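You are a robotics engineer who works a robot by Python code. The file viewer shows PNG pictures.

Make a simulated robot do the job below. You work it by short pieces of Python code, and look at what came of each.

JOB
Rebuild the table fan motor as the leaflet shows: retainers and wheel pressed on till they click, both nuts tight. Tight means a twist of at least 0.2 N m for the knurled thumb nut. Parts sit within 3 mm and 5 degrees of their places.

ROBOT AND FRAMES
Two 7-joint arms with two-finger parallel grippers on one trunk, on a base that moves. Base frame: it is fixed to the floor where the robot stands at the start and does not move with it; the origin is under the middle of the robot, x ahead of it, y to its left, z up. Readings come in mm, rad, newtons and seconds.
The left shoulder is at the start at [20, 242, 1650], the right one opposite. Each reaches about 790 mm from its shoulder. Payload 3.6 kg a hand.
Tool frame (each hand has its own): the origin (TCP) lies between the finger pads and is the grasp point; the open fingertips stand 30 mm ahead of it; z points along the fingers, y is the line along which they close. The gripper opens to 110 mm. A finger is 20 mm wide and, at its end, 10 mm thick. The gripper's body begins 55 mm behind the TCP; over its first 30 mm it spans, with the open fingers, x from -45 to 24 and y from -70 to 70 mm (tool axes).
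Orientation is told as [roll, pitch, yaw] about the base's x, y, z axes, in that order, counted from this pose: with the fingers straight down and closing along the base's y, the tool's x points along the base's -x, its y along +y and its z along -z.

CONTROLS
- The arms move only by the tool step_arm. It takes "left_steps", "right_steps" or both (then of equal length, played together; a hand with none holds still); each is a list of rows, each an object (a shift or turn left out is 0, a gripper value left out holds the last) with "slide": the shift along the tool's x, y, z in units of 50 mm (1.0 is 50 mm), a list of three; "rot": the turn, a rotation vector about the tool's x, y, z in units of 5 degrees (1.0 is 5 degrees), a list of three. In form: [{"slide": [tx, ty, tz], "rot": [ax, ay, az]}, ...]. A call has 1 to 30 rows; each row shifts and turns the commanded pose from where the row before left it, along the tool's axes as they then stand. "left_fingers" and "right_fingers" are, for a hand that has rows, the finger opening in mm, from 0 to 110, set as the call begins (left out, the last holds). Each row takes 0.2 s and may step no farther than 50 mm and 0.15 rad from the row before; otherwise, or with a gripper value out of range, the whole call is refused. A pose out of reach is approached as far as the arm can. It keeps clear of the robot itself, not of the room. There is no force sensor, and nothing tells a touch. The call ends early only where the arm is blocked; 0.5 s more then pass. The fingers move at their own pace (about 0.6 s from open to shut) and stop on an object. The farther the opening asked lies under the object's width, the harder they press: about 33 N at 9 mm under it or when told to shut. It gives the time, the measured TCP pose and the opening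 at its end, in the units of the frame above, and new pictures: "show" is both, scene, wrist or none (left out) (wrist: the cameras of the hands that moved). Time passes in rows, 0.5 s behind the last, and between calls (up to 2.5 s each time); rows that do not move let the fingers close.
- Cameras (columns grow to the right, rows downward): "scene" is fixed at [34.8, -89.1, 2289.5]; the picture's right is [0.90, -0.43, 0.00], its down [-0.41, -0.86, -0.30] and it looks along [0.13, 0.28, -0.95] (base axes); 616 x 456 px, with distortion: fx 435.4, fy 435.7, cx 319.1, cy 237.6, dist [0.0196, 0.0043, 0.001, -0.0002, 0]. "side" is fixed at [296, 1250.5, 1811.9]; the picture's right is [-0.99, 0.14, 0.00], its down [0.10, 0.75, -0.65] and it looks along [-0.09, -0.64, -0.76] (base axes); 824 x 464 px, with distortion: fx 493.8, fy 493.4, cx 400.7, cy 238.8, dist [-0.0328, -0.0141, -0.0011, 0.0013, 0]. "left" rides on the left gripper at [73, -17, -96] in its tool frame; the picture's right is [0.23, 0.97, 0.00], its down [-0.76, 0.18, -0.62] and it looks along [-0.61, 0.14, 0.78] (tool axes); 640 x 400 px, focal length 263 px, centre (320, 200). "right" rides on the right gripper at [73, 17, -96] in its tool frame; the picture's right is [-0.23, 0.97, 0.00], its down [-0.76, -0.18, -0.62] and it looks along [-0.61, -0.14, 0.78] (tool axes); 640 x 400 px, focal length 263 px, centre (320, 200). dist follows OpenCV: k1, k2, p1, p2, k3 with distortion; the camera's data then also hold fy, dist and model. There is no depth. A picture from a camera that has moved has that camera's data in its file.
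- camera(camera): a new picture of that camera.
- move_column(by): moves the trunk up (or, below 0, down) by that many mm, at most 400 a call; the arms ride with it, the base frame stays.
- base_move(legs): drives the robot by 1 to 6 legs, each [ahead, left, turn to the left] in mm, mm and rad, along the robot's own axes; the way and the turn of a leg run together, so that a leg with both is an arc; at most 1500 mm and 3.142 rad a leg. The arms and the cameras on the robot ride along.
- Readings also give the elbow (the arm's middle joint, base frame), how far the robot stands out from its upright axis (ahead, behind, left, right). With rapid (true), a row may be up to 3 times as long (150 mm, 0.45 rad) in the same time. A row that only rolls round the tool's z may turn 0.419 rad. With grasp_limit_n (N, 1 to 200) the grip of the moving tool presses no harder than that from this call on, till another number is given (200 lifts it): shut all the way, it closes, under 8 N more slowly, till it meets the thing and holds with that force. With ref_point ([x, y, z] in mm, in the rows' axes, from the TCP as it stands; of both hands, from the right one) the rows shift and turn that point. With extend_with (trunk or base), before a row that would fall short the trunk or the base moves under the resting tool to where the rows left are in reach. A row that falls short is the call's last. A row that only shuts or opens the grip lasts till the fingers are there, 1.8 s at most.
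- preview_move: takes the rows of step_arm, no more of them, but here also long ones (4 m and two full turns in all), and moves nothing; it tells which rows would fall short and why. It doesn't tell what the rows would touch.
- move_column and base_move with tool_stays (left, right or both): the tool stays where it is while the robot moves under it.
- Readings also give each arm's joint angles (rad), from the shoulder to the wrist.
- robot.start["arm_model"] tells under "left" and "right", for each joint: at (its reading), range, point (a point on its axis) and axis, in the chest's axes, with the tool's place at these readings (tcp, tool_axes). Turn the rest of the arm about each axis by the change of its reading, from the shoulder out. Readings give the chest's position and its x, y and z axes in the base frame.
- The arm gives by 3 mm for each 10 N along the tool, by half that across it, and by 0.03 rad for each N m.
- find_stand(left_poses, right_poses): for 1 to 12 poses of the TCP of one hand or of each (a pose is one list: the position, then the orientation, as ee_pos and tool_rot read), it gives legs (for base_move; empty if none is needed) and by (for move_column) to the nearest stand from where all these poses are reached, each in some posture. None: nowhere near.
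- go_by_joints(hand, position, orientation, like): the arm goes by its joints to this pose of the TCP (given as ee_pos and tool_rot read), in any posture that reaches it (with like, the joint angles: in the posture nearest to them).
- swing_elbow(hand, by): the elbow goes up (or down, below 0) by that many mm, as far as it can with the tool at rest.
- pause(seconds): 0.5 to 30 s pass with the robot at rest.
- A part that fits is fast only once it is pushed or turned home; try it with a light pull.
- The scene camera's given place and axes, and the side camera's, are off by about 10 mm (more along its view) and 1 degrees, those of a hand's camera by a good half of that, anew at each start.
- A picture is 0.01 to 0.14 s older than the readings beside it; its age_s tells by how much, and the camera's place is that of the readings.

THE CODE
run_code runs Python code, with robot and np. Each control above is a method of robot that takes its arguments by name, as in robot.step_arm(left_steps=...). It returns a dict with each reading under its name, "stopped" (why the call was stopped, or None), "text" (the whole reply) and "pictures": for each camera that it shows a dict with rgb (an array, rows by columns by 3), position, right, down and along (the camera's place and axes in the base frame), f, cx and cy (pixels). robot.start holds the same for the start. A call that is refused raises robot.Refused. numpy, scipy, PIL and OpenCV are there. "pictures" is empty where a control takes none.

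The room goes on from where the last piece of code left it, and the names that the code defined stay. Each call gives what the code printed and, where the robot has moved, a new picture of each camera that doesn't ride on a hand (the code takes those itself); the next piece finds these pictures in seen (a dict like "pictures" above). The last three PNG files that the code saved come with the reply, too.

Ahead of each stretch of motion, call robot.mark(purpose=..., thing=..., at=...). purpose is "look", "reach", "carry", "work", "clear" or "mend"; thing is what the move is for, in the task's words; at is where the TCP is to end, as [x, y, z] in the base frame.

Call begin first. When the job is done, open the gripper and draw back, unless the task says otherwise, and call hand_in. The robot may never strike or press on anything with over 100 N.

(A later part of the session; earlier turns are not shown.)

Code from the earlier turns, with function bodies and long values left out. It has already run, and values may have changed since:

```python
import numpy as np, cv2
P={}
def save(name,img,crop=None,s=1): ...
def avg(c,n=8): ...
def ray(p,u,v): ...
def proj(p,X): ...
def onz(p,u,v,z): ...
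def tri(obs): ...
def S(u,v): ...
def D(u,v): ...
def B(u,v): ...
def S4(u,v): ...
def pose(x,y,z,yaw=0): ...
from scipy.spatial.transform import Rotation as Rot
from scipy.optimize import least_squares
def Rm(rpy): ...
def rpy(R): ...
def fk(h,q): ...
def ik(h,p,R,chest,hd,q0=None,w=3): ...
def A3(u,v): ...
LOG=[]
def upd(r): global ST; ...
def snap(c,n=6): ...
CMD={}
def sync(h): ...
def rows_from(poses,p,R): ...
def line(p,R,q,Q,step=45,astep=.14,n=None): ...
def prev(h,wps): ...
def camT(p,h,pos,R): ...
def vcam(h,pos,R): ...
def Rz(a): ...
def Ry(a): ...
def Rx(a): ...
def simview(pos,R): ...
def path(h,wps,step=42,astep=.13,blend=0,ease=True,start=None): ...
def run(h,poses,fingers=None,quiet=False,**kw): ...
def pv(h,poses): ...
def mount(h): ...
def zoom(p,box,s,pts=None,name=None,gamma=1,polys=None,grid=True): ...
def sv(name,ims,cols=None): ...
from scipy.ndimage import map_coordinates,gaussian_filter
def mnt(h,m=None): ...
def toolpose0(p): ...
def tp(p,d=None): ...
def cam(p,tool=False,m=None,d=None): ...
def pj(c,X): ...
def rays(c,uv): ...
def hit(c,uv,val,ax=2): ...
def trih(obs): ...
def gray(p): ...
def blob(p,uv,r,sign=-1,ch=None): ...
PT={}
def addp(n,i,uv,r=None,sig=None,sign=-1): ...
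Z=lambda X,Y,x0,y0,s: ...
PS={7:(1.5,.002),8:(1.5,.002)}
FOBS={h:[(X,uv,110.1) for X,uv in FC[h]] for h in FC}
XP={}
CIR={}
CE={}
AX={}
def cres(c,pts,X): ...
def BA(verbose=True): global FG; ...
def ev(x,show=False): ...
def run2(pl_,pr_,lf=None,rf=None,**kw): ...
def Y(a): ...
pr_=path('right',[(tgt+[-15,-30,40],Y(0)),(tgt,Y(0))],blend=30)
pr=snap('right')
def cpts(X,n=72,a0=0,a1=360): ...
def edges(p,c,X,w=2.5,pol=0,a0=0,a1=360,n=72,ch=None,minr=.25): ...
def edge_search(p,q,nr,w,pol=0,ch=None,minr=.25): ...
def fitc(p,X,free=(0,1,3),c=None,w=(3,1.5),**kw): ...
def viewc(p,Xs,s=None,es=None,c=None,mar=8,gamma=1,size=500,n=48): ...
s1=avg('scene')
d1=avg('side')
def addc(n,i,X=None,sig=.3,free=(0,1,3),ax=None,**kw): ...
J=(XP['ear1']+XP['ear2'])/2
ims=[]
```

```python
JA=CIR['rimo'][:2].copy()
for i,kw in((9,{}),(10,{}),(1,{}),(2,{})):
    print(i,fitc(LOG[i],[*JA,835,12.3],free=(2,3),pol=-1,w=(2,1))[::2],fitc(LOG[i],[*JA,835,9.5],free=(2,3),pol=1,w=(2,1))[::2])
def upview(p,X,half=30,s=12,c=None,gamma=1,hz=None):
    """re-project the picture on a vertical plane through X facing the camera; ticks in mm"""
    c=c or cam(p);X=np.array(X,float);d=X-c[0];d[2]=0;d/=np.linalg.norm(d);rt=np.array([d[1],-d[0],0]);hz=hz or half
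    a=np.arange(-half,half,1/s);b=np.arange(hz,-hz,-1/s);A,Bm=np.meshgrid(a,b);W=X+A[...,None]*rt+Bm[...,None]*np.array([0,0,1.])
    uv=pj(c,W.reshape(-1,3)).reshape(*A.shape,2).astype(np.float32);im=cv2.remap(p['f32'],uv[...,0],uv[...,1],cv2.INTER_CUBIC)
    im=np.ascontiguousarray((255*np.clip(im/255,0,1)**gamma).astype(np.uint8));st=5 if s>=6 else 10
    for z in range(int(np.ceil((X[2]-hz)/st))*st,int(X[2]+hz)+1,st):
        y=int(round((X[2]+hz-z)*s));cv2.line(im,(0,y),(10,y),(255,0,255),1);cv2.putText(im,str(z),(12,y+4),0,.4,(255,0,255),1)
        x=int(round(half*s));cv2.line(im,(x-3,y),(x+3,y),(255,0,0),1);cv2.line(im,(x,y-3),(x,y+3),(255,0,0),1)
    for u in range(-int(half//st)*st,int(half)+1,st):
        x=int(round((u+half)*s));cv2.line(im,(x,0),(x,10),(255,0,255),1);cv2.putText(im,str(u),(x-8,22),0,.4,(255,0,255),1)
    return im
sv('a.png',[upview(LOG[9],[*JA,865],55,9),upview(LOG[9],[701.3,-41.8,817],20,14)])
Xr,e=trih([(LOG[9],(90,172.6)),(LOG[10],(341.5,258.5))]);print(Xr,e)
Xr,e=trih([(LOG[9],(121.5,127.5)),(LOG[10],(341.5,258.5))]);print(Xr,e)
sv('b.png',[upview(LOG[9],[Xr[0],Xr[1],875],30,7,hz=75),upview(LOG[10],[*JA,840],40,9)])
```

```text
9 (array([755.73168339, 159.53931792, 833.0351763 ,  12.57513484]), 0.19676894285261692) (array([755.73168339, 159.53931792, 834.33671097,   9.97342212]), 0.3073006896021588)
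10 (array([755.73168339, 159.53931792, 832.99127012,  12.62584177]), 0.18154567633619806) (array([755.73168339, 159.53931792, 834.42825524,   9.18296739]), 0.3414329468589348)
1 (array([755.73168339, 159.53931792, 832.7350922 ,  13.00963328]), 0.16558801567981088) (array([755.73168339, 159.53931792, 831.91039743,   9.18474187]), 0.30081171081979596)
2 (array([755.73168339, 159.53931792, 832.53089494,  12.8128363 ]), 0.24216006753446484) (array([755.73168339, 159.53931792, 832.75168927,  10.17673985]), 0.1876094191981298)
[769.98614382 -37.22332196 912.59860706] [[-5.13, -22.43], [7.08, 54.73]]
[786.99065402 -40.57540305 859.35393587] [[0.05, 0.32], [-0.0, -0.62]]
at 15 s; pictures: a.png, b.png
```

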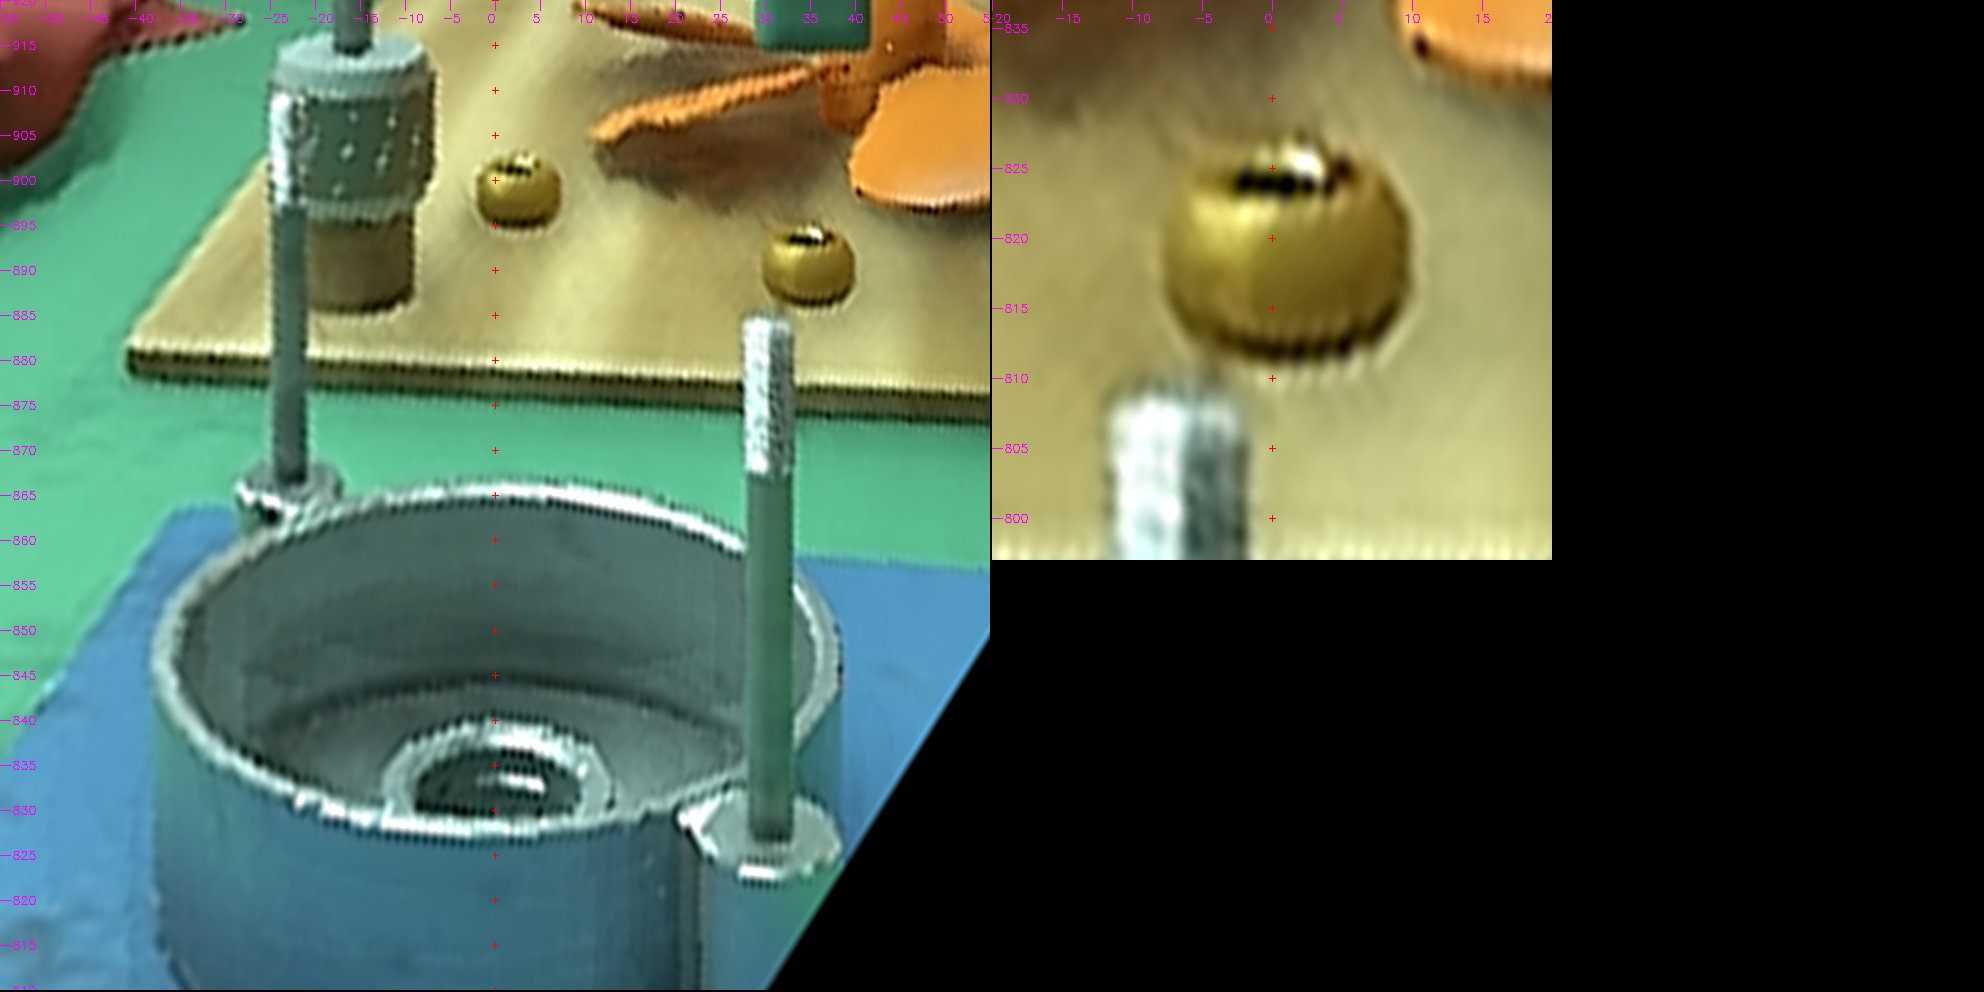

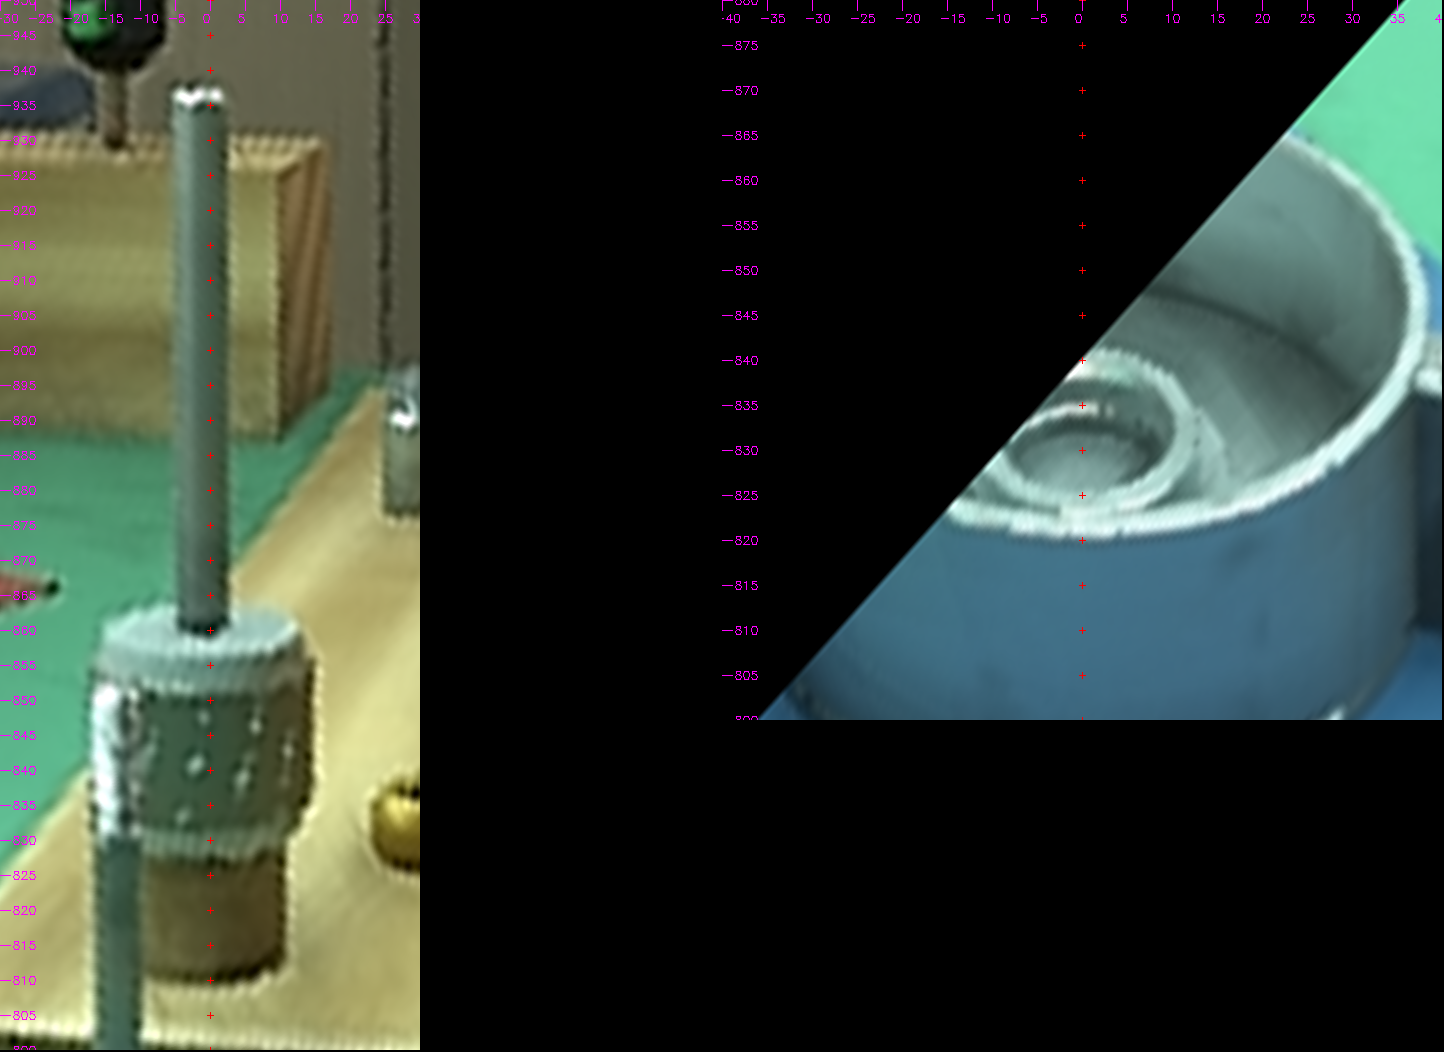

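```python
def off(p):
    q,R=tp(p);return q-CMD['right'][0],Rot.from_matrix(R@CMD['right'][1].T).as_rotvec()
print(off(pr))
def hold(n=1): return [CMD['right']]*n
o=off(pr)[0]
g=np.array([701.3,-41.8,844.9])
robot.mark(purpose='reach',thing='rear bush',at=g.tolist())
run('right',path('right',[(g-o,Y(0))],step=22))
pr=snap('right');pl=snap('left');print(pr['id'],tp(pr)[0],off(pr))
X,e,rms=fitc(pr,CIR['bAi'],pol=1);print(X,rms)
def inhand(p,X):
    q,R=tp(p);return R.T@(np.array(X[:3])-q)
print(inhand(pr,X))
sv('a.png',[zoom(pr,(250,110,390,230),6,polys=[e]),upview(pl,[701.3,-41.8,825],25,14)])
```

```text
(array([-0.24245416,  0.87184526,  0.84645979]), array([ 0.00103703,  0.00405305, -0.00080948]))
t 16.6 pos [700.1, -41.3, 843.3] err [-1.4  1.4 -0.8] [ 0.004  0.001 -0.   ] gap 35.6 q [0.279, 0.517, -0.459, 1.705, 1.248, -2.046, 1.203] chest [318.5, 207.4, 1297.7] None []
11 [700.09896854 -41.55410894 843.40133168] (array([-1.44348563,  1.11773632, -0.65220853]), array([0.00377762, 0.00213073, 0.00034183]))
[700.91046949 -41.83712121 823.19372763   4.98031473] 0.1177249576360227
[-0.85444485 -0.35962818 20.20461538]
at 17 s; pictures: scene, side, a.png
```

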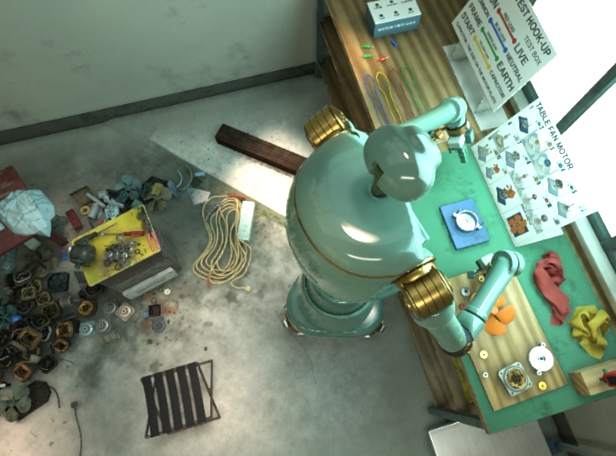

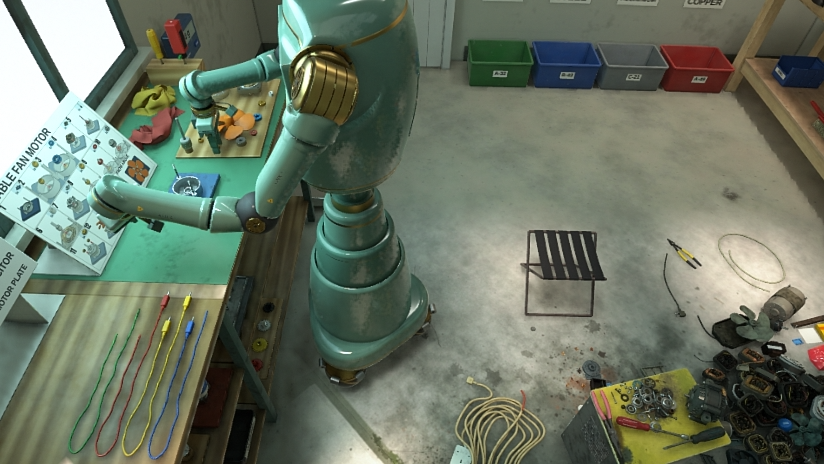

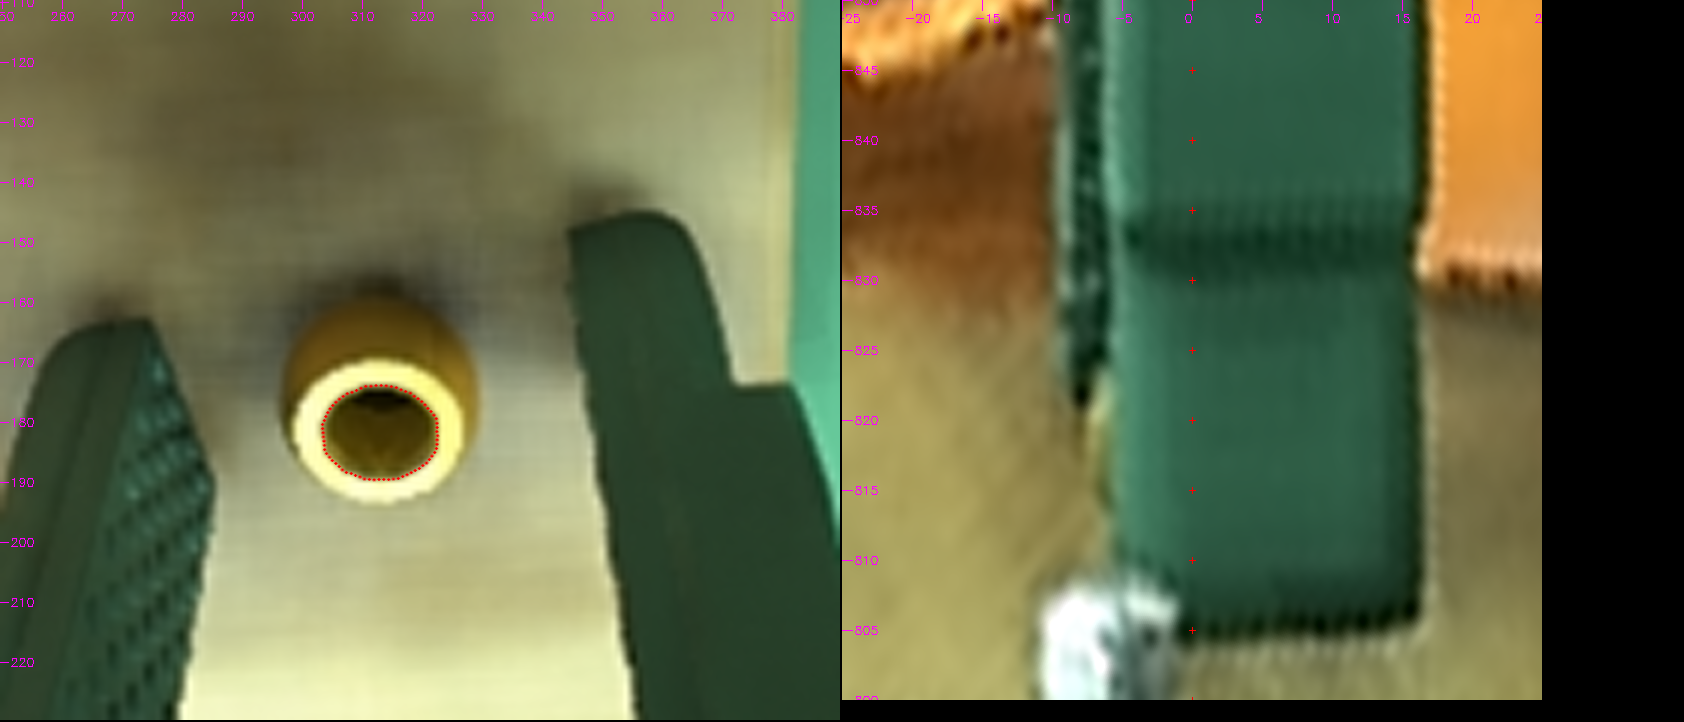

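```python
addc('bAi',11,pol=1);addc('bAo',11,pol=-1);BA('c');print(tp(pr)[0],off(pr))
robot.mark(purpose='reach',thing='rear bush',at=g.tolist())
run('right',[(CMD['right'][0]+[.6,-.3,1.0],Y(0))]*4,fingers=0,grasp_limit_n=15)
pr=snap('right');print(pr['id'],tp(pr)[0],off(pr))
X,e,rms=fitc(pr,CIR['bAi'],pol=1);print(X,rms,inhand(pr,X))
sv('a.png',[zoom(pr,(250,110,390,230),6,polys=[e])])
```

```text
bAi 11 [700.91 -41.84 823.19   4.98] 72 0.12
bAo 11 [700.93 -41.93 822.98   7.32] 72 0.15
cost 90.6 n 1275
L [-9.1496  1.2721  8.0114  0.0027  0.0055  0.004 ] [0.3078 0.2858 0.7114 0.002  0.0018 0.0012]
R [1.0253 3.219  3.16   0.0038 0.0029 0.0006] [0.3279 0.2479 0.7475 0.002  0.0013 0.0012]
FG [29.55  9.64  1.05] [[0.4, 0.1], [-0.5, 0.3], [-0.2, 0.0], [-0.1, 0.0], [0.3, -0.1], [0.1, -0.3]] [[0.5, 0.1], [-0.1, 0.4], [0.1, 0.4], [-0.0, -0.6], [-0.4, -0.4], [0.0, 0.1]]
0 [-0.6 -0.6 -0.3] [-0.2  0.8 -0.8] | 1 [ 0.1 -0.2  0.2] [ 0.4 -0.1 -0.8] | 2 [ 0.2 -0.  -0.3] [0.5 0.1 0.2] | 6 [-0.2  0.3  0. ] [0.3 0.  0.1] | 7 [0.9 0.2 0.8] [ 0.1 -0.9  0.5] | 8 [0.7 0.5 0.6] [ 0.  -0.7  1.3] | 9 [0.3 0.6 0.5] [-0.6 -0.1  0.4] | 10 [-0.3 -0.1 -0.2] [-0.5  0.3  0.3] | 11 [ 0.2  0.  -0. ] [0. 0. 0.] | 
rimo [755.65 159.55 849.47  37.91] [0.4 0.4 0.7 0.1] [(0, 0.22), (1, 0.25), (2, 0.22), (9, 0.29), (10, 0.27)]
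rimi [755.66 159.57 849.31  35.36] [0.4 0.4 0.7 0.1] [(0, 0.26), (1, 0.4), (2, 0.29), (9, 0.34), (10, 0.2)]
bAi [701.02 -41.79 823.38   4.88] [0.5 0.3 0.9 0. ] [(10, 0.17), (6, 0.38), (11, 0.21)]
bAo [701.02 -41.81 823.23   7.32] [0.5 0.3 0.9 0.1] [(10, 0.14), (11, 0.16)]
capo [627.82 -57.37 826.54  15.59] [0.4 0.3 0.9 0.1] [(1, 0.21), (6, 0.19), (8, 0.22), (10, 0.18)]
capi [627.85 -57.36 826.58   4.96] [0.4 0.3 0.9 0.1] [(6, 0.34), (10, 0.19)]
[700.32560924 -41.50538685 843.39185272] (array([-1.21684492,  1.16645841, -0.66168749]), array([0.00378388, 0.00213702, 0.0003422 ]))
t 17.8 pos [700.6, -42.2, 847.5] err [-1.5  0.8  2.4] [ 0.004  0.003 -0.   ] gap 17.3 q [0.284, 0.518, -0.459, 1.705, 1.255, -2.053, 1.206] chest [318.5, 207.5, 1297.7] None []
13 [700.88952942 -41.74497226 846.48100066] (array([-1.25292474,  1.226873  ,  1.42746045]), array([ 0.0033618 ,  0.00350473, -0.00104622]))
[701.82767117 -42.03449193 823.38165613   5.06589462] 0.14432289199507992 [-1.01943387 -0.36614352 23.09481203]
at 18 s; pictures: scene, side, a.png
```

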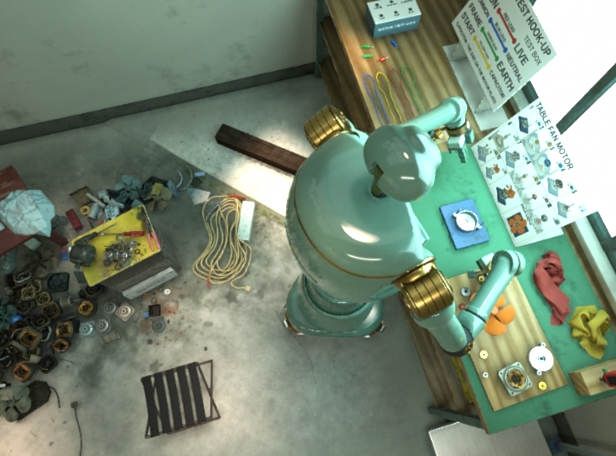

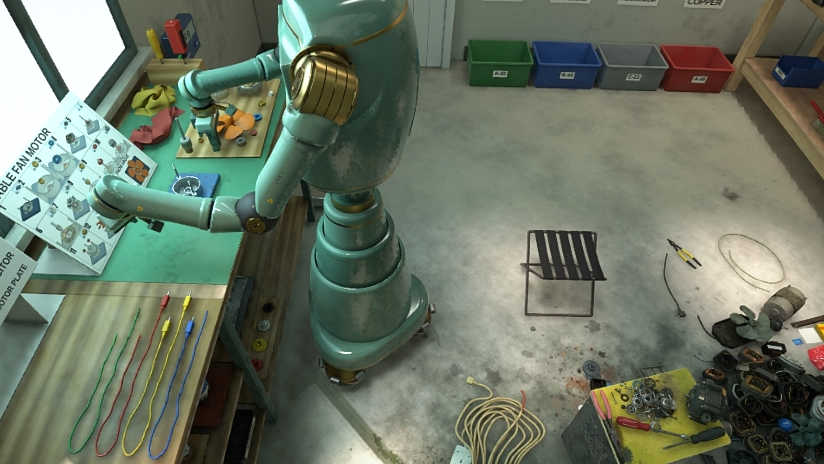

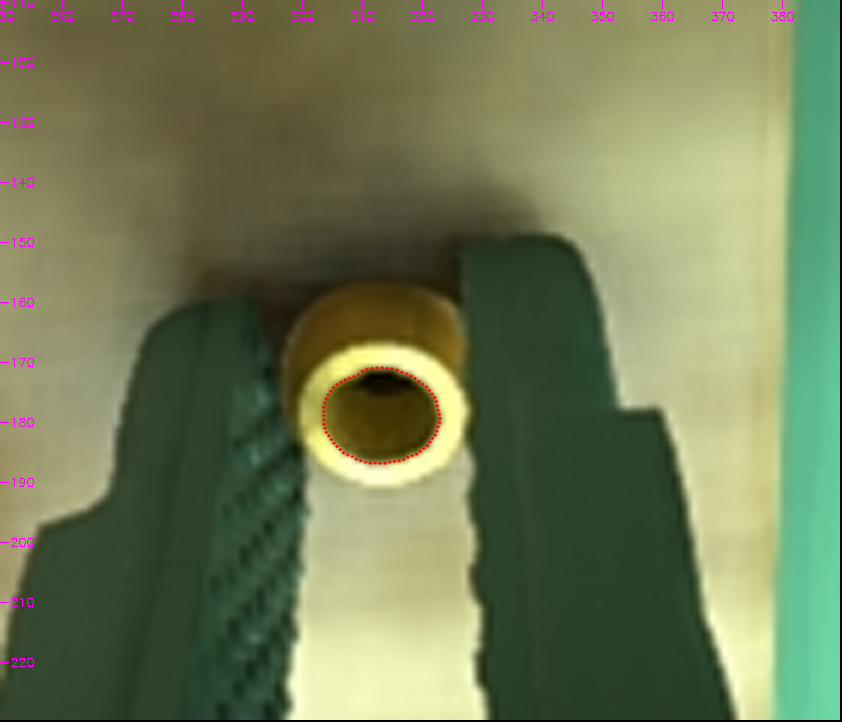

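```python
_snap=snap
def snap(c,n=6,free=True):
    p=_snap(c,n);p['cmd']=CMD[c];p['free']=free;return p
OFF=np.array([-.9,1.1,.5])
def go(wps,fingers=None,step=42,blend=25,astep=.13,**kw):
    ps=path('right',[(np.array(q,float)-OFF,R) for q,R in wps],step=step,blend=blend,astep=astep)
    t=pv('right',ps)
    if 'every row' not in t: print(t);raise RuntimeError('preview')
    return run('right',ps,fingers=fingers,**kw)
JA=CIR['rimo'][:2].copy()
tgt=[JA[0]-.6,JA[1],878]
robot.mark(purpose='carry',thing='rear bush',at=tgt)
go([((701,-42,905),Y(0)),((*tgt[:2],915),Y(0)),(tgt,Y(0))],step=38,blend=28)
pr=snap('right');pl=snap('left');print(pr['id'],off(pr))
sv('a.png',[zoom(pr,(200,60,430,260),4,polys=[pj(cam(pr),cpts(X)) for X in(CIR['rimo'],[*JA,833,12.5])]),upview(pl,[*JA,855],45,9)])
```

```text
t 20.3 pos [756.4, 160.8, 877.3] err [ 0.5  2.3 -0.2] [ 0.001  0.002 -0.   ] gap 16.9 q [0.642, 0.089, -0.754, 1.354, 1.194, -2.147, 1.508] chest [318.0, 208.2, 1299.6] None []
14 (array([0.77913039, 1.96974527, 0.28664082]), array([ 0.00060642,  0.00115823, -0.00051663]))
at 20 s; pictures: scene, side, a.png
```

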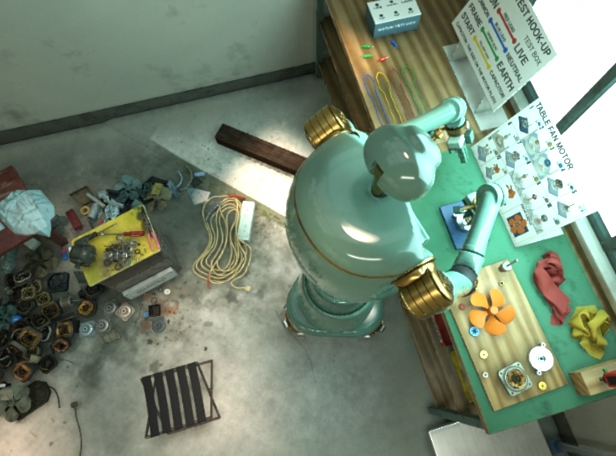

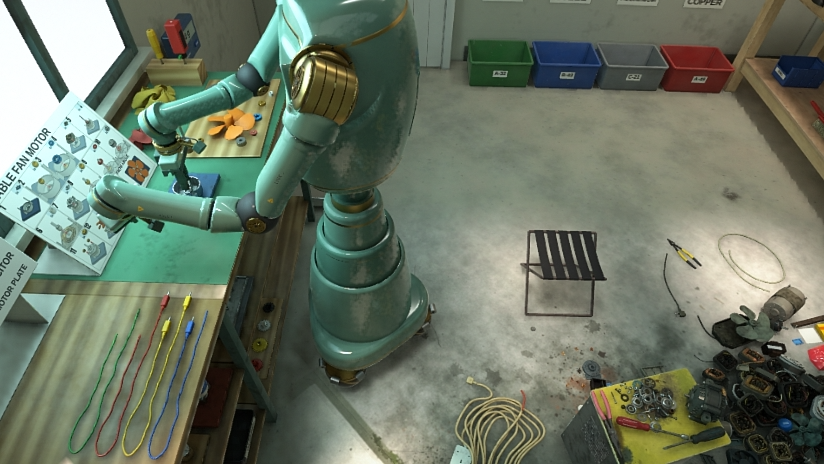

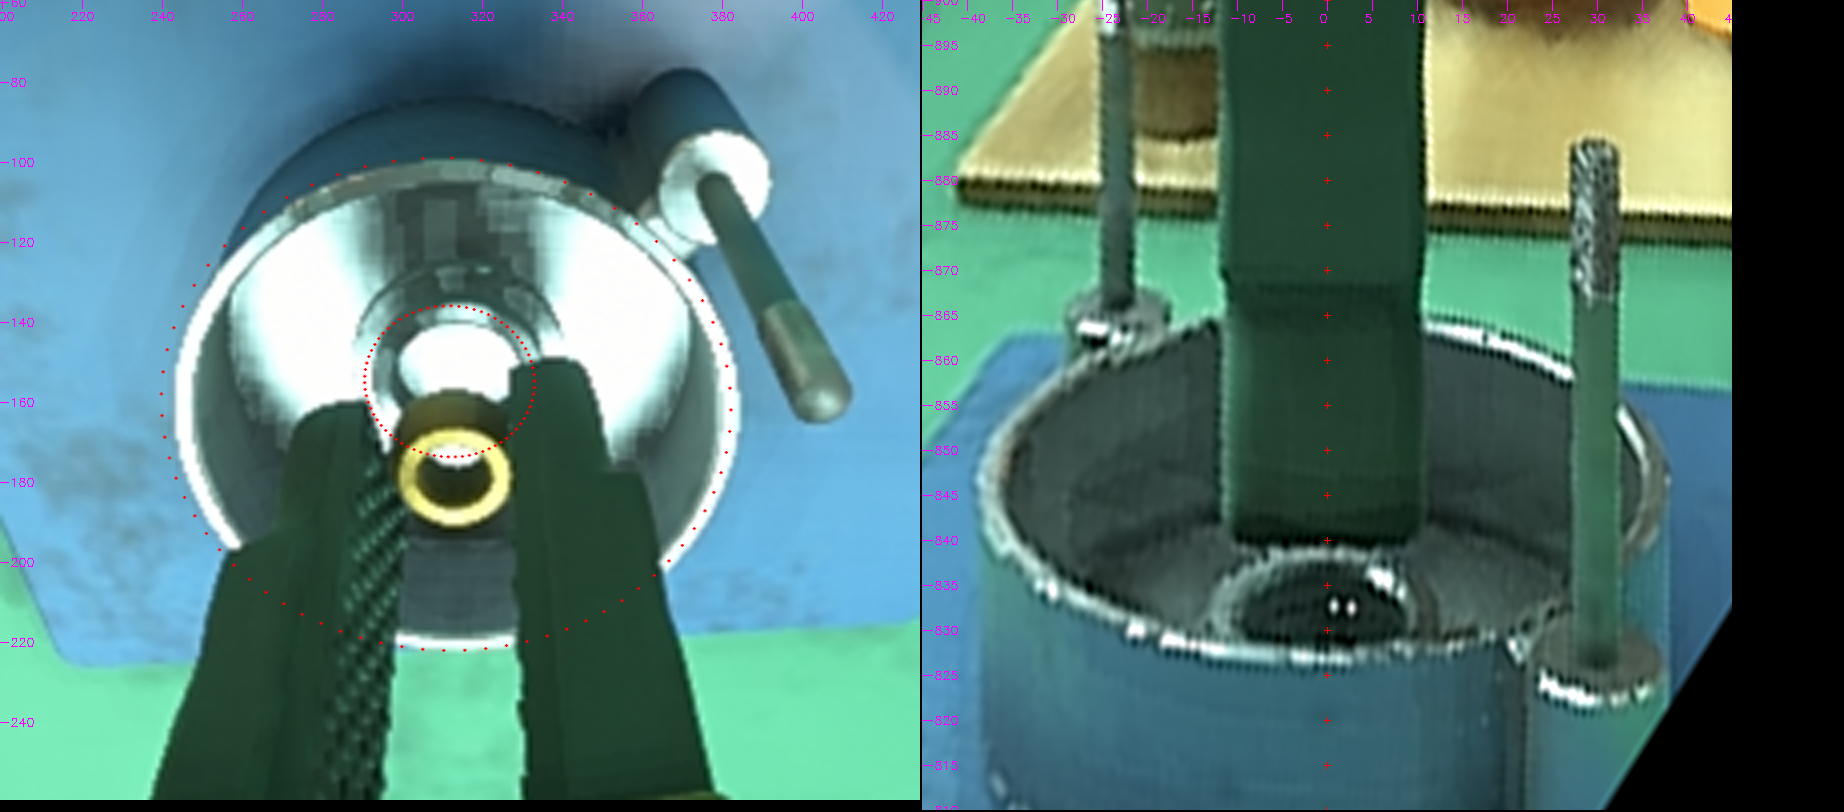

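```python
ims=[addc('rimo',14,[JA[0],JA[1]+1,849.4,37.3],pol=-1,w=(2.5,1.2)),addc('rimi',14,[JA[0],JA[1]+1,849.4,35],pol=1,w=(2,1.2))]
ims.append(addc('rimo',15,pol=-1,w=(2,1)))
addp('ear2',14,(377.8,106),sig=.5)
PS[14]=(.7,.001)
BA('c')
def held(p,zt,r,xy=(0,0),**kw):
    """fit a circle on the held part in tool axes (z of its plane given)"""
    t,C=cam(p,tool=True);Fm=np.diag([-1.,1,-1]);c=(Fm@t,Fm@C)   # upright frame at the TCP, axes as base at yaw 0
    kw.setdefault('free',(0,1,3))
    X,e,rms=fitc(p,[xy[0],xy[1],-zt,r],c=c,**kw);return X,e,rms
def toworld(p,X): q,R=tp(p);return q+R@(np.diag([-1.,1,-1])@np.array(X[:3]))
for zt in(21,21.7,22.5):
    X,e,rms=held(pr,zt,4.9,pol=1);print(X.round(2),rms,toworld(pr,X).round(2))
Xj,e2,rms=fitc(pr,CIR['rimo'],pol=-1);print(Xj,off(pr))
Xs=fitc(pr,[*Xj[:2],827,9],free=(2,3),pol=-1,a0=120,a1=240);print(Xs[0])
sv('a.png',ims+[viewc(pr,[Xs[0]],es=[Xs[1],e],mar=30,size=380)])
```

```text
rimo 14 [756.21 160.83 849.4   37.63] 48 0.2
rimi 14 [756.03 160.9  849.4   35.55] 44 0.3
rimo 15 [756.46 161.29 849.47  37.43] 37 0.26
cost 112.6 n 1406
L [-9.242   1.2301  7.9364  0.0032  0.0061  0.0033] [0.2957 0.2619 0.683  0.0018 0.0016 0.0011]
R [0.8654 3.2189 3.0659 0.0048 0.0025 0.001 ] [0.3119 0.2344 0.7058 0.0019 0.0012 0.0011]
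FG [29.48  9.63  1.03] [[0.4, -0.0], [-0.6, 0.2], [-0.2, 0.1], [-0.1, 0.1], [0.4, -0.1], [0.1, -0.3]] [[0.5, 0.2], [-0.1, 0.4], [0.1, 0.3], [0.0, -0.6], [-0.4, -0.4], [0.0, 0.0]]
0 [-0.4 -0.5 -0.3] [-0.1  0.7 -0.7] | 1 [ 0.2 -0.2  0.2] [ 0.4 -0.3 -1. ] | 2 [ 0.3  0.1 -0.4] [0.6 0.2 0.4] | 6 [-0.2  0.3  0. ] [ 0.3 -0.   0. ] | 7 [0.7 0.1 0.9] [ 0.1 -1.   0.2] | 8 [0.7 0.5 0.8] [ 0.1 -0.8  1.4] | 9 [0.5 0.8 0.3] [-0.5 -0.2  0.5] | 10 [-0.3 -0.1 -0.3] [-0.7  0.4  0.4] | 11 [ 0.2  0.1 -0. ] [0. 0. 0.] | 14 [-0.3 -1.1  0. ] [-0.   0.1 -0.1] | 15 [-0.3 -0.1  0.3] [-0.3  0.4 -0.2] | 
rimo [756.02 159.68 849.17  37.79] [0.4 0.4 0.6 0.1] [(0, 0.27), (1, 0.29), (2, 0.23), (9, 0.26), (10, 0.3), (14, 0.31), (15, 0.27)]
rimi [755.98 159.72 849.16  35.5 ] [0.4 0.4 0.6 0.1] [(0, 0.2), (1, 0.45), (2, 0.23), (9, 0.44), (10, 0.2), (14, 0.38)]
bAi [701.09 -41.78 823.28   4.88] [0.5 0.3 0.9 0. ] [(10, 0.17), (6, 0.38), (11, 0.21)]
bAo [701.08 -41.79 823.13   7.33] [0.5 0.3 0.9 0.1] [(10, 0.14), (11, 0.16)]
capo [627.86 -57.33 826.52  15.59] [0.4 0.3 0.8 0.1] [(1, 0.21), (6, 0.19), (8, 0.22), (10, 0.18)]
capi [627.89 -57.32 826.56   4.96] [0.4 0.3 0.9 0.1] [(6, 0.34), (10, 0.19)]
[ -0.37   0.01 -21.     5.02] 0.08763241094378846 [756.02 159.35 856.8 ]
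[  0.09  -0.11 -21.7    5.04] 0.09796365853888185 [756.48 159.23 856.1 ]
[  0.6   -0.25 -22.5    5.08] 0.09452910778261878 [756.99 159.09 855.3 ]
[756.06143156 159.65723914 849.17206557  37.69221164] (array([0.46879894, 0.87384931, 0.29630348]), array([ 0.00058699,  0.00125506, -0.0006062 ]))
[756.06143156 159.65723914 831.94377857   9.71079834]
at 20 s; pictures: a.png
```

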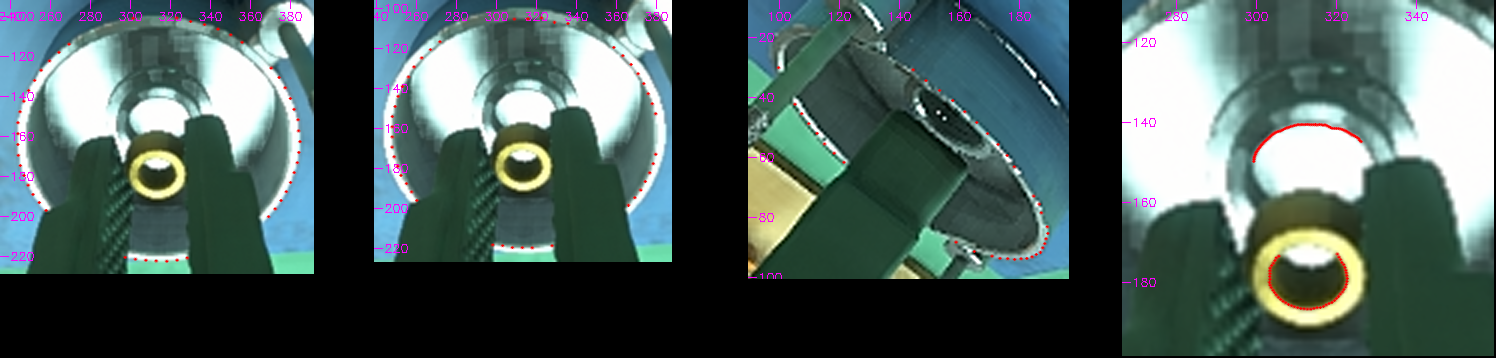

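```python
def rel(d,n=None,step=12,fingers=None,R=None,extra=0,**kw):
    p,Q=CMD['right'];ps=line(p,Q,p+np.array(d,float),Q if R is None else R,step=step,n=n);ps+=[ps[-1]]*extra
    return run('right',ps,fingers=fingers,**kw)
robot.mark(purpose='carry',thing='rear bush',at=[756,159.7,863])
p,Q=CMD['right'];run('right',[(p+[-.4,.4,-6],Q),(p+[-.4,.4,-11.5],Q),(p+[-.4,.4,-14.6],Q)])
pr=snap('right');pl=snap('left')
X,e,rms=held(pr,21.7,4.9,pol=1);print(X.round(2),toworld(pr,X).round(2))
Xj,e2,rms=fitc(pr,CIR['rimo'],pol=-1);print(Xj,off(pr))
sv('a.png',[zoom(pr,(230,100,400,250),5,polys=[e,e2]),upview(pl,[*JA,845],35,11)])
```

```text
t 21.2 pos [755.5, 159.6, 863.3] err [-0.   0.7  0.4] [ 0.003  0.003 -0.   ] gap 16.9 q [0.635, 0.087, -0.77, 1.312, 1.148, -2.073, 1.461] chest [318.1, 208.2, 1299.6] None []
[  0.02  -0.11 -21.7    5.1 ] [756.25 159.91 841.1 ]
[757.12740116 160.71433448 849.17206557  37.70229035] (array([ 0.7215488 ,  1.1164172 , -0.09493373]), array([0.00261835, 0.00185707, 0.00015963]))
at 21 s; pictures: scene, side, a.png
```

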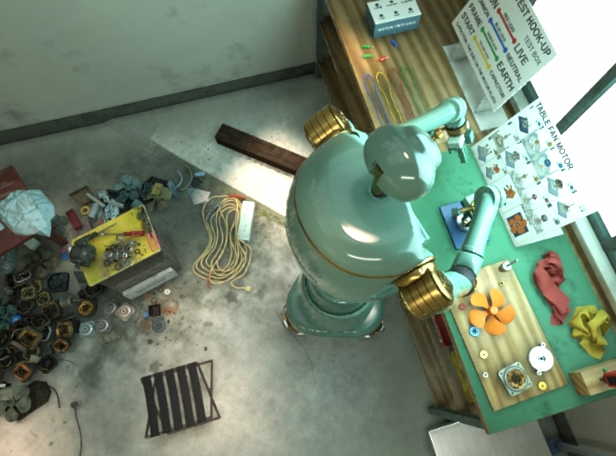

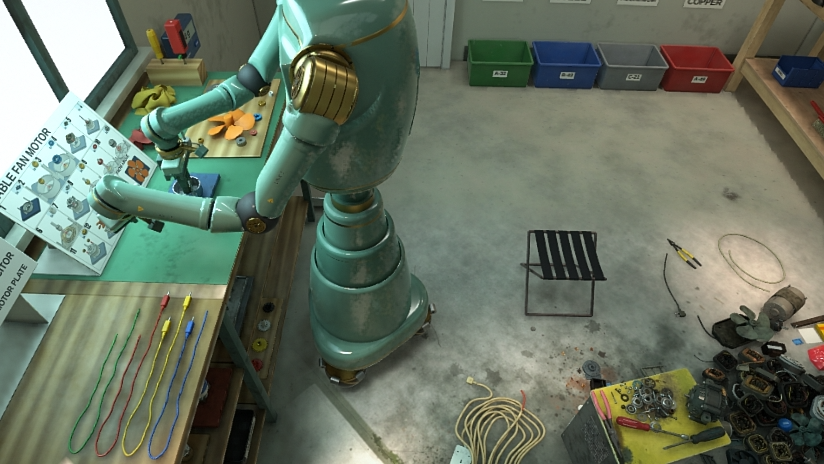

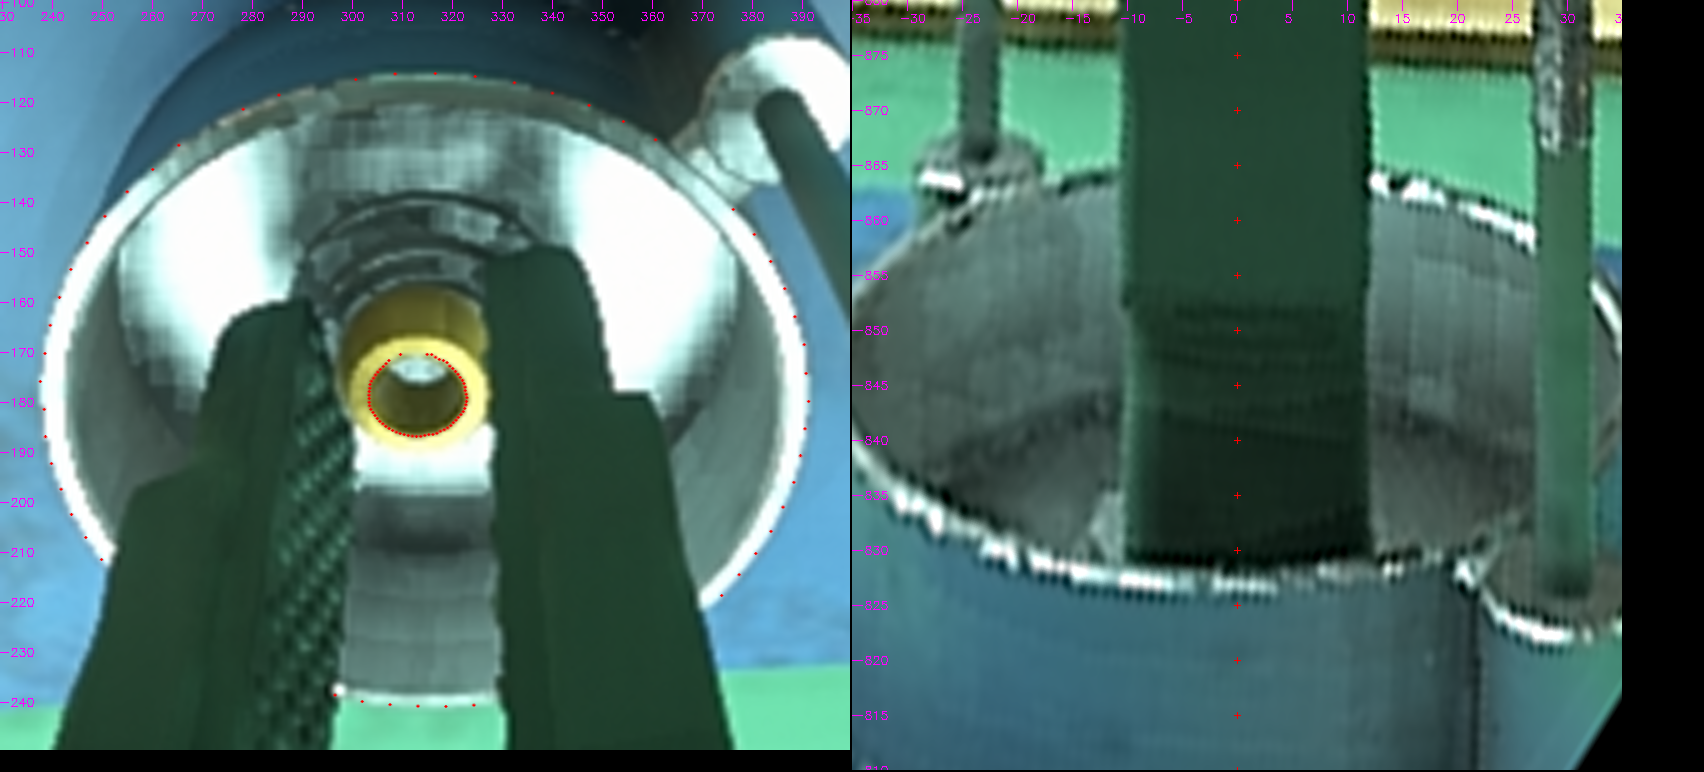

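```python
rel([.6,.6,0],n=1)
robot.mark(purpose='clear',thing='rear bush',at=[756,160,863])
run('right',hold(2),fingers=27)
pr=snap('right');pl=snap('left')
Xj,e2,rms=fitc(pr,CIR['rimo'],pol=-1);print(Xj,off(pr))
for z in(838,839,840,841):print(fitc(pr,[*Xj[:2],z,7.3],pol=-1)[::2])
sv('a.png',[zoom(pr,(230,100,400,250),5),upview(pl,[*JA,845],35,11)])
```

```text
t 21.7 pos [755.9, 160.5, 863.7] err [-0.2  1.   0.8] [ 0.003  0.002 -0.   ] gap 16.9 q [0.637, 0.087, -0.768, 1.312, 1.15, -2.075, 1.461] chest [318.0, 208.2, 1299.6] None []
t 22.5 pos [754.2, 159.6, 862.7] err [-1.9  0.1 -0.2] [ 0.003  0.003 -0.   ] gap 27.4 q [0.635, 0.086, -0.77, 1.312, 1.148, -2.073, 1.461] chest [318.0, 208.2, 1299.6] None []
[756.57953481 159.56042578 849.17206557  37.86226666] (array([-0.89744063,  0.74867959,  0.19375482]), array([0.00225624, 0.00209583, 0.00039317]))
(array([754.80355141, 159.96361904, 838.        ,   7.11998233]), 0.17647301985855302)
(array([754.18621168, 160.13990177, 839.        ,   7.05381208]), 0.18102336645884085)
(array([753.5654299 , 160.30821654, 840.        ,   6.9954626 ]), 0.202509588947866)
(array([752.94797596, 160.48646777, 841.        ,   6.93975428]), 0.1923333266019625)
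at 23 s; pictures: scene, side, a.png
```

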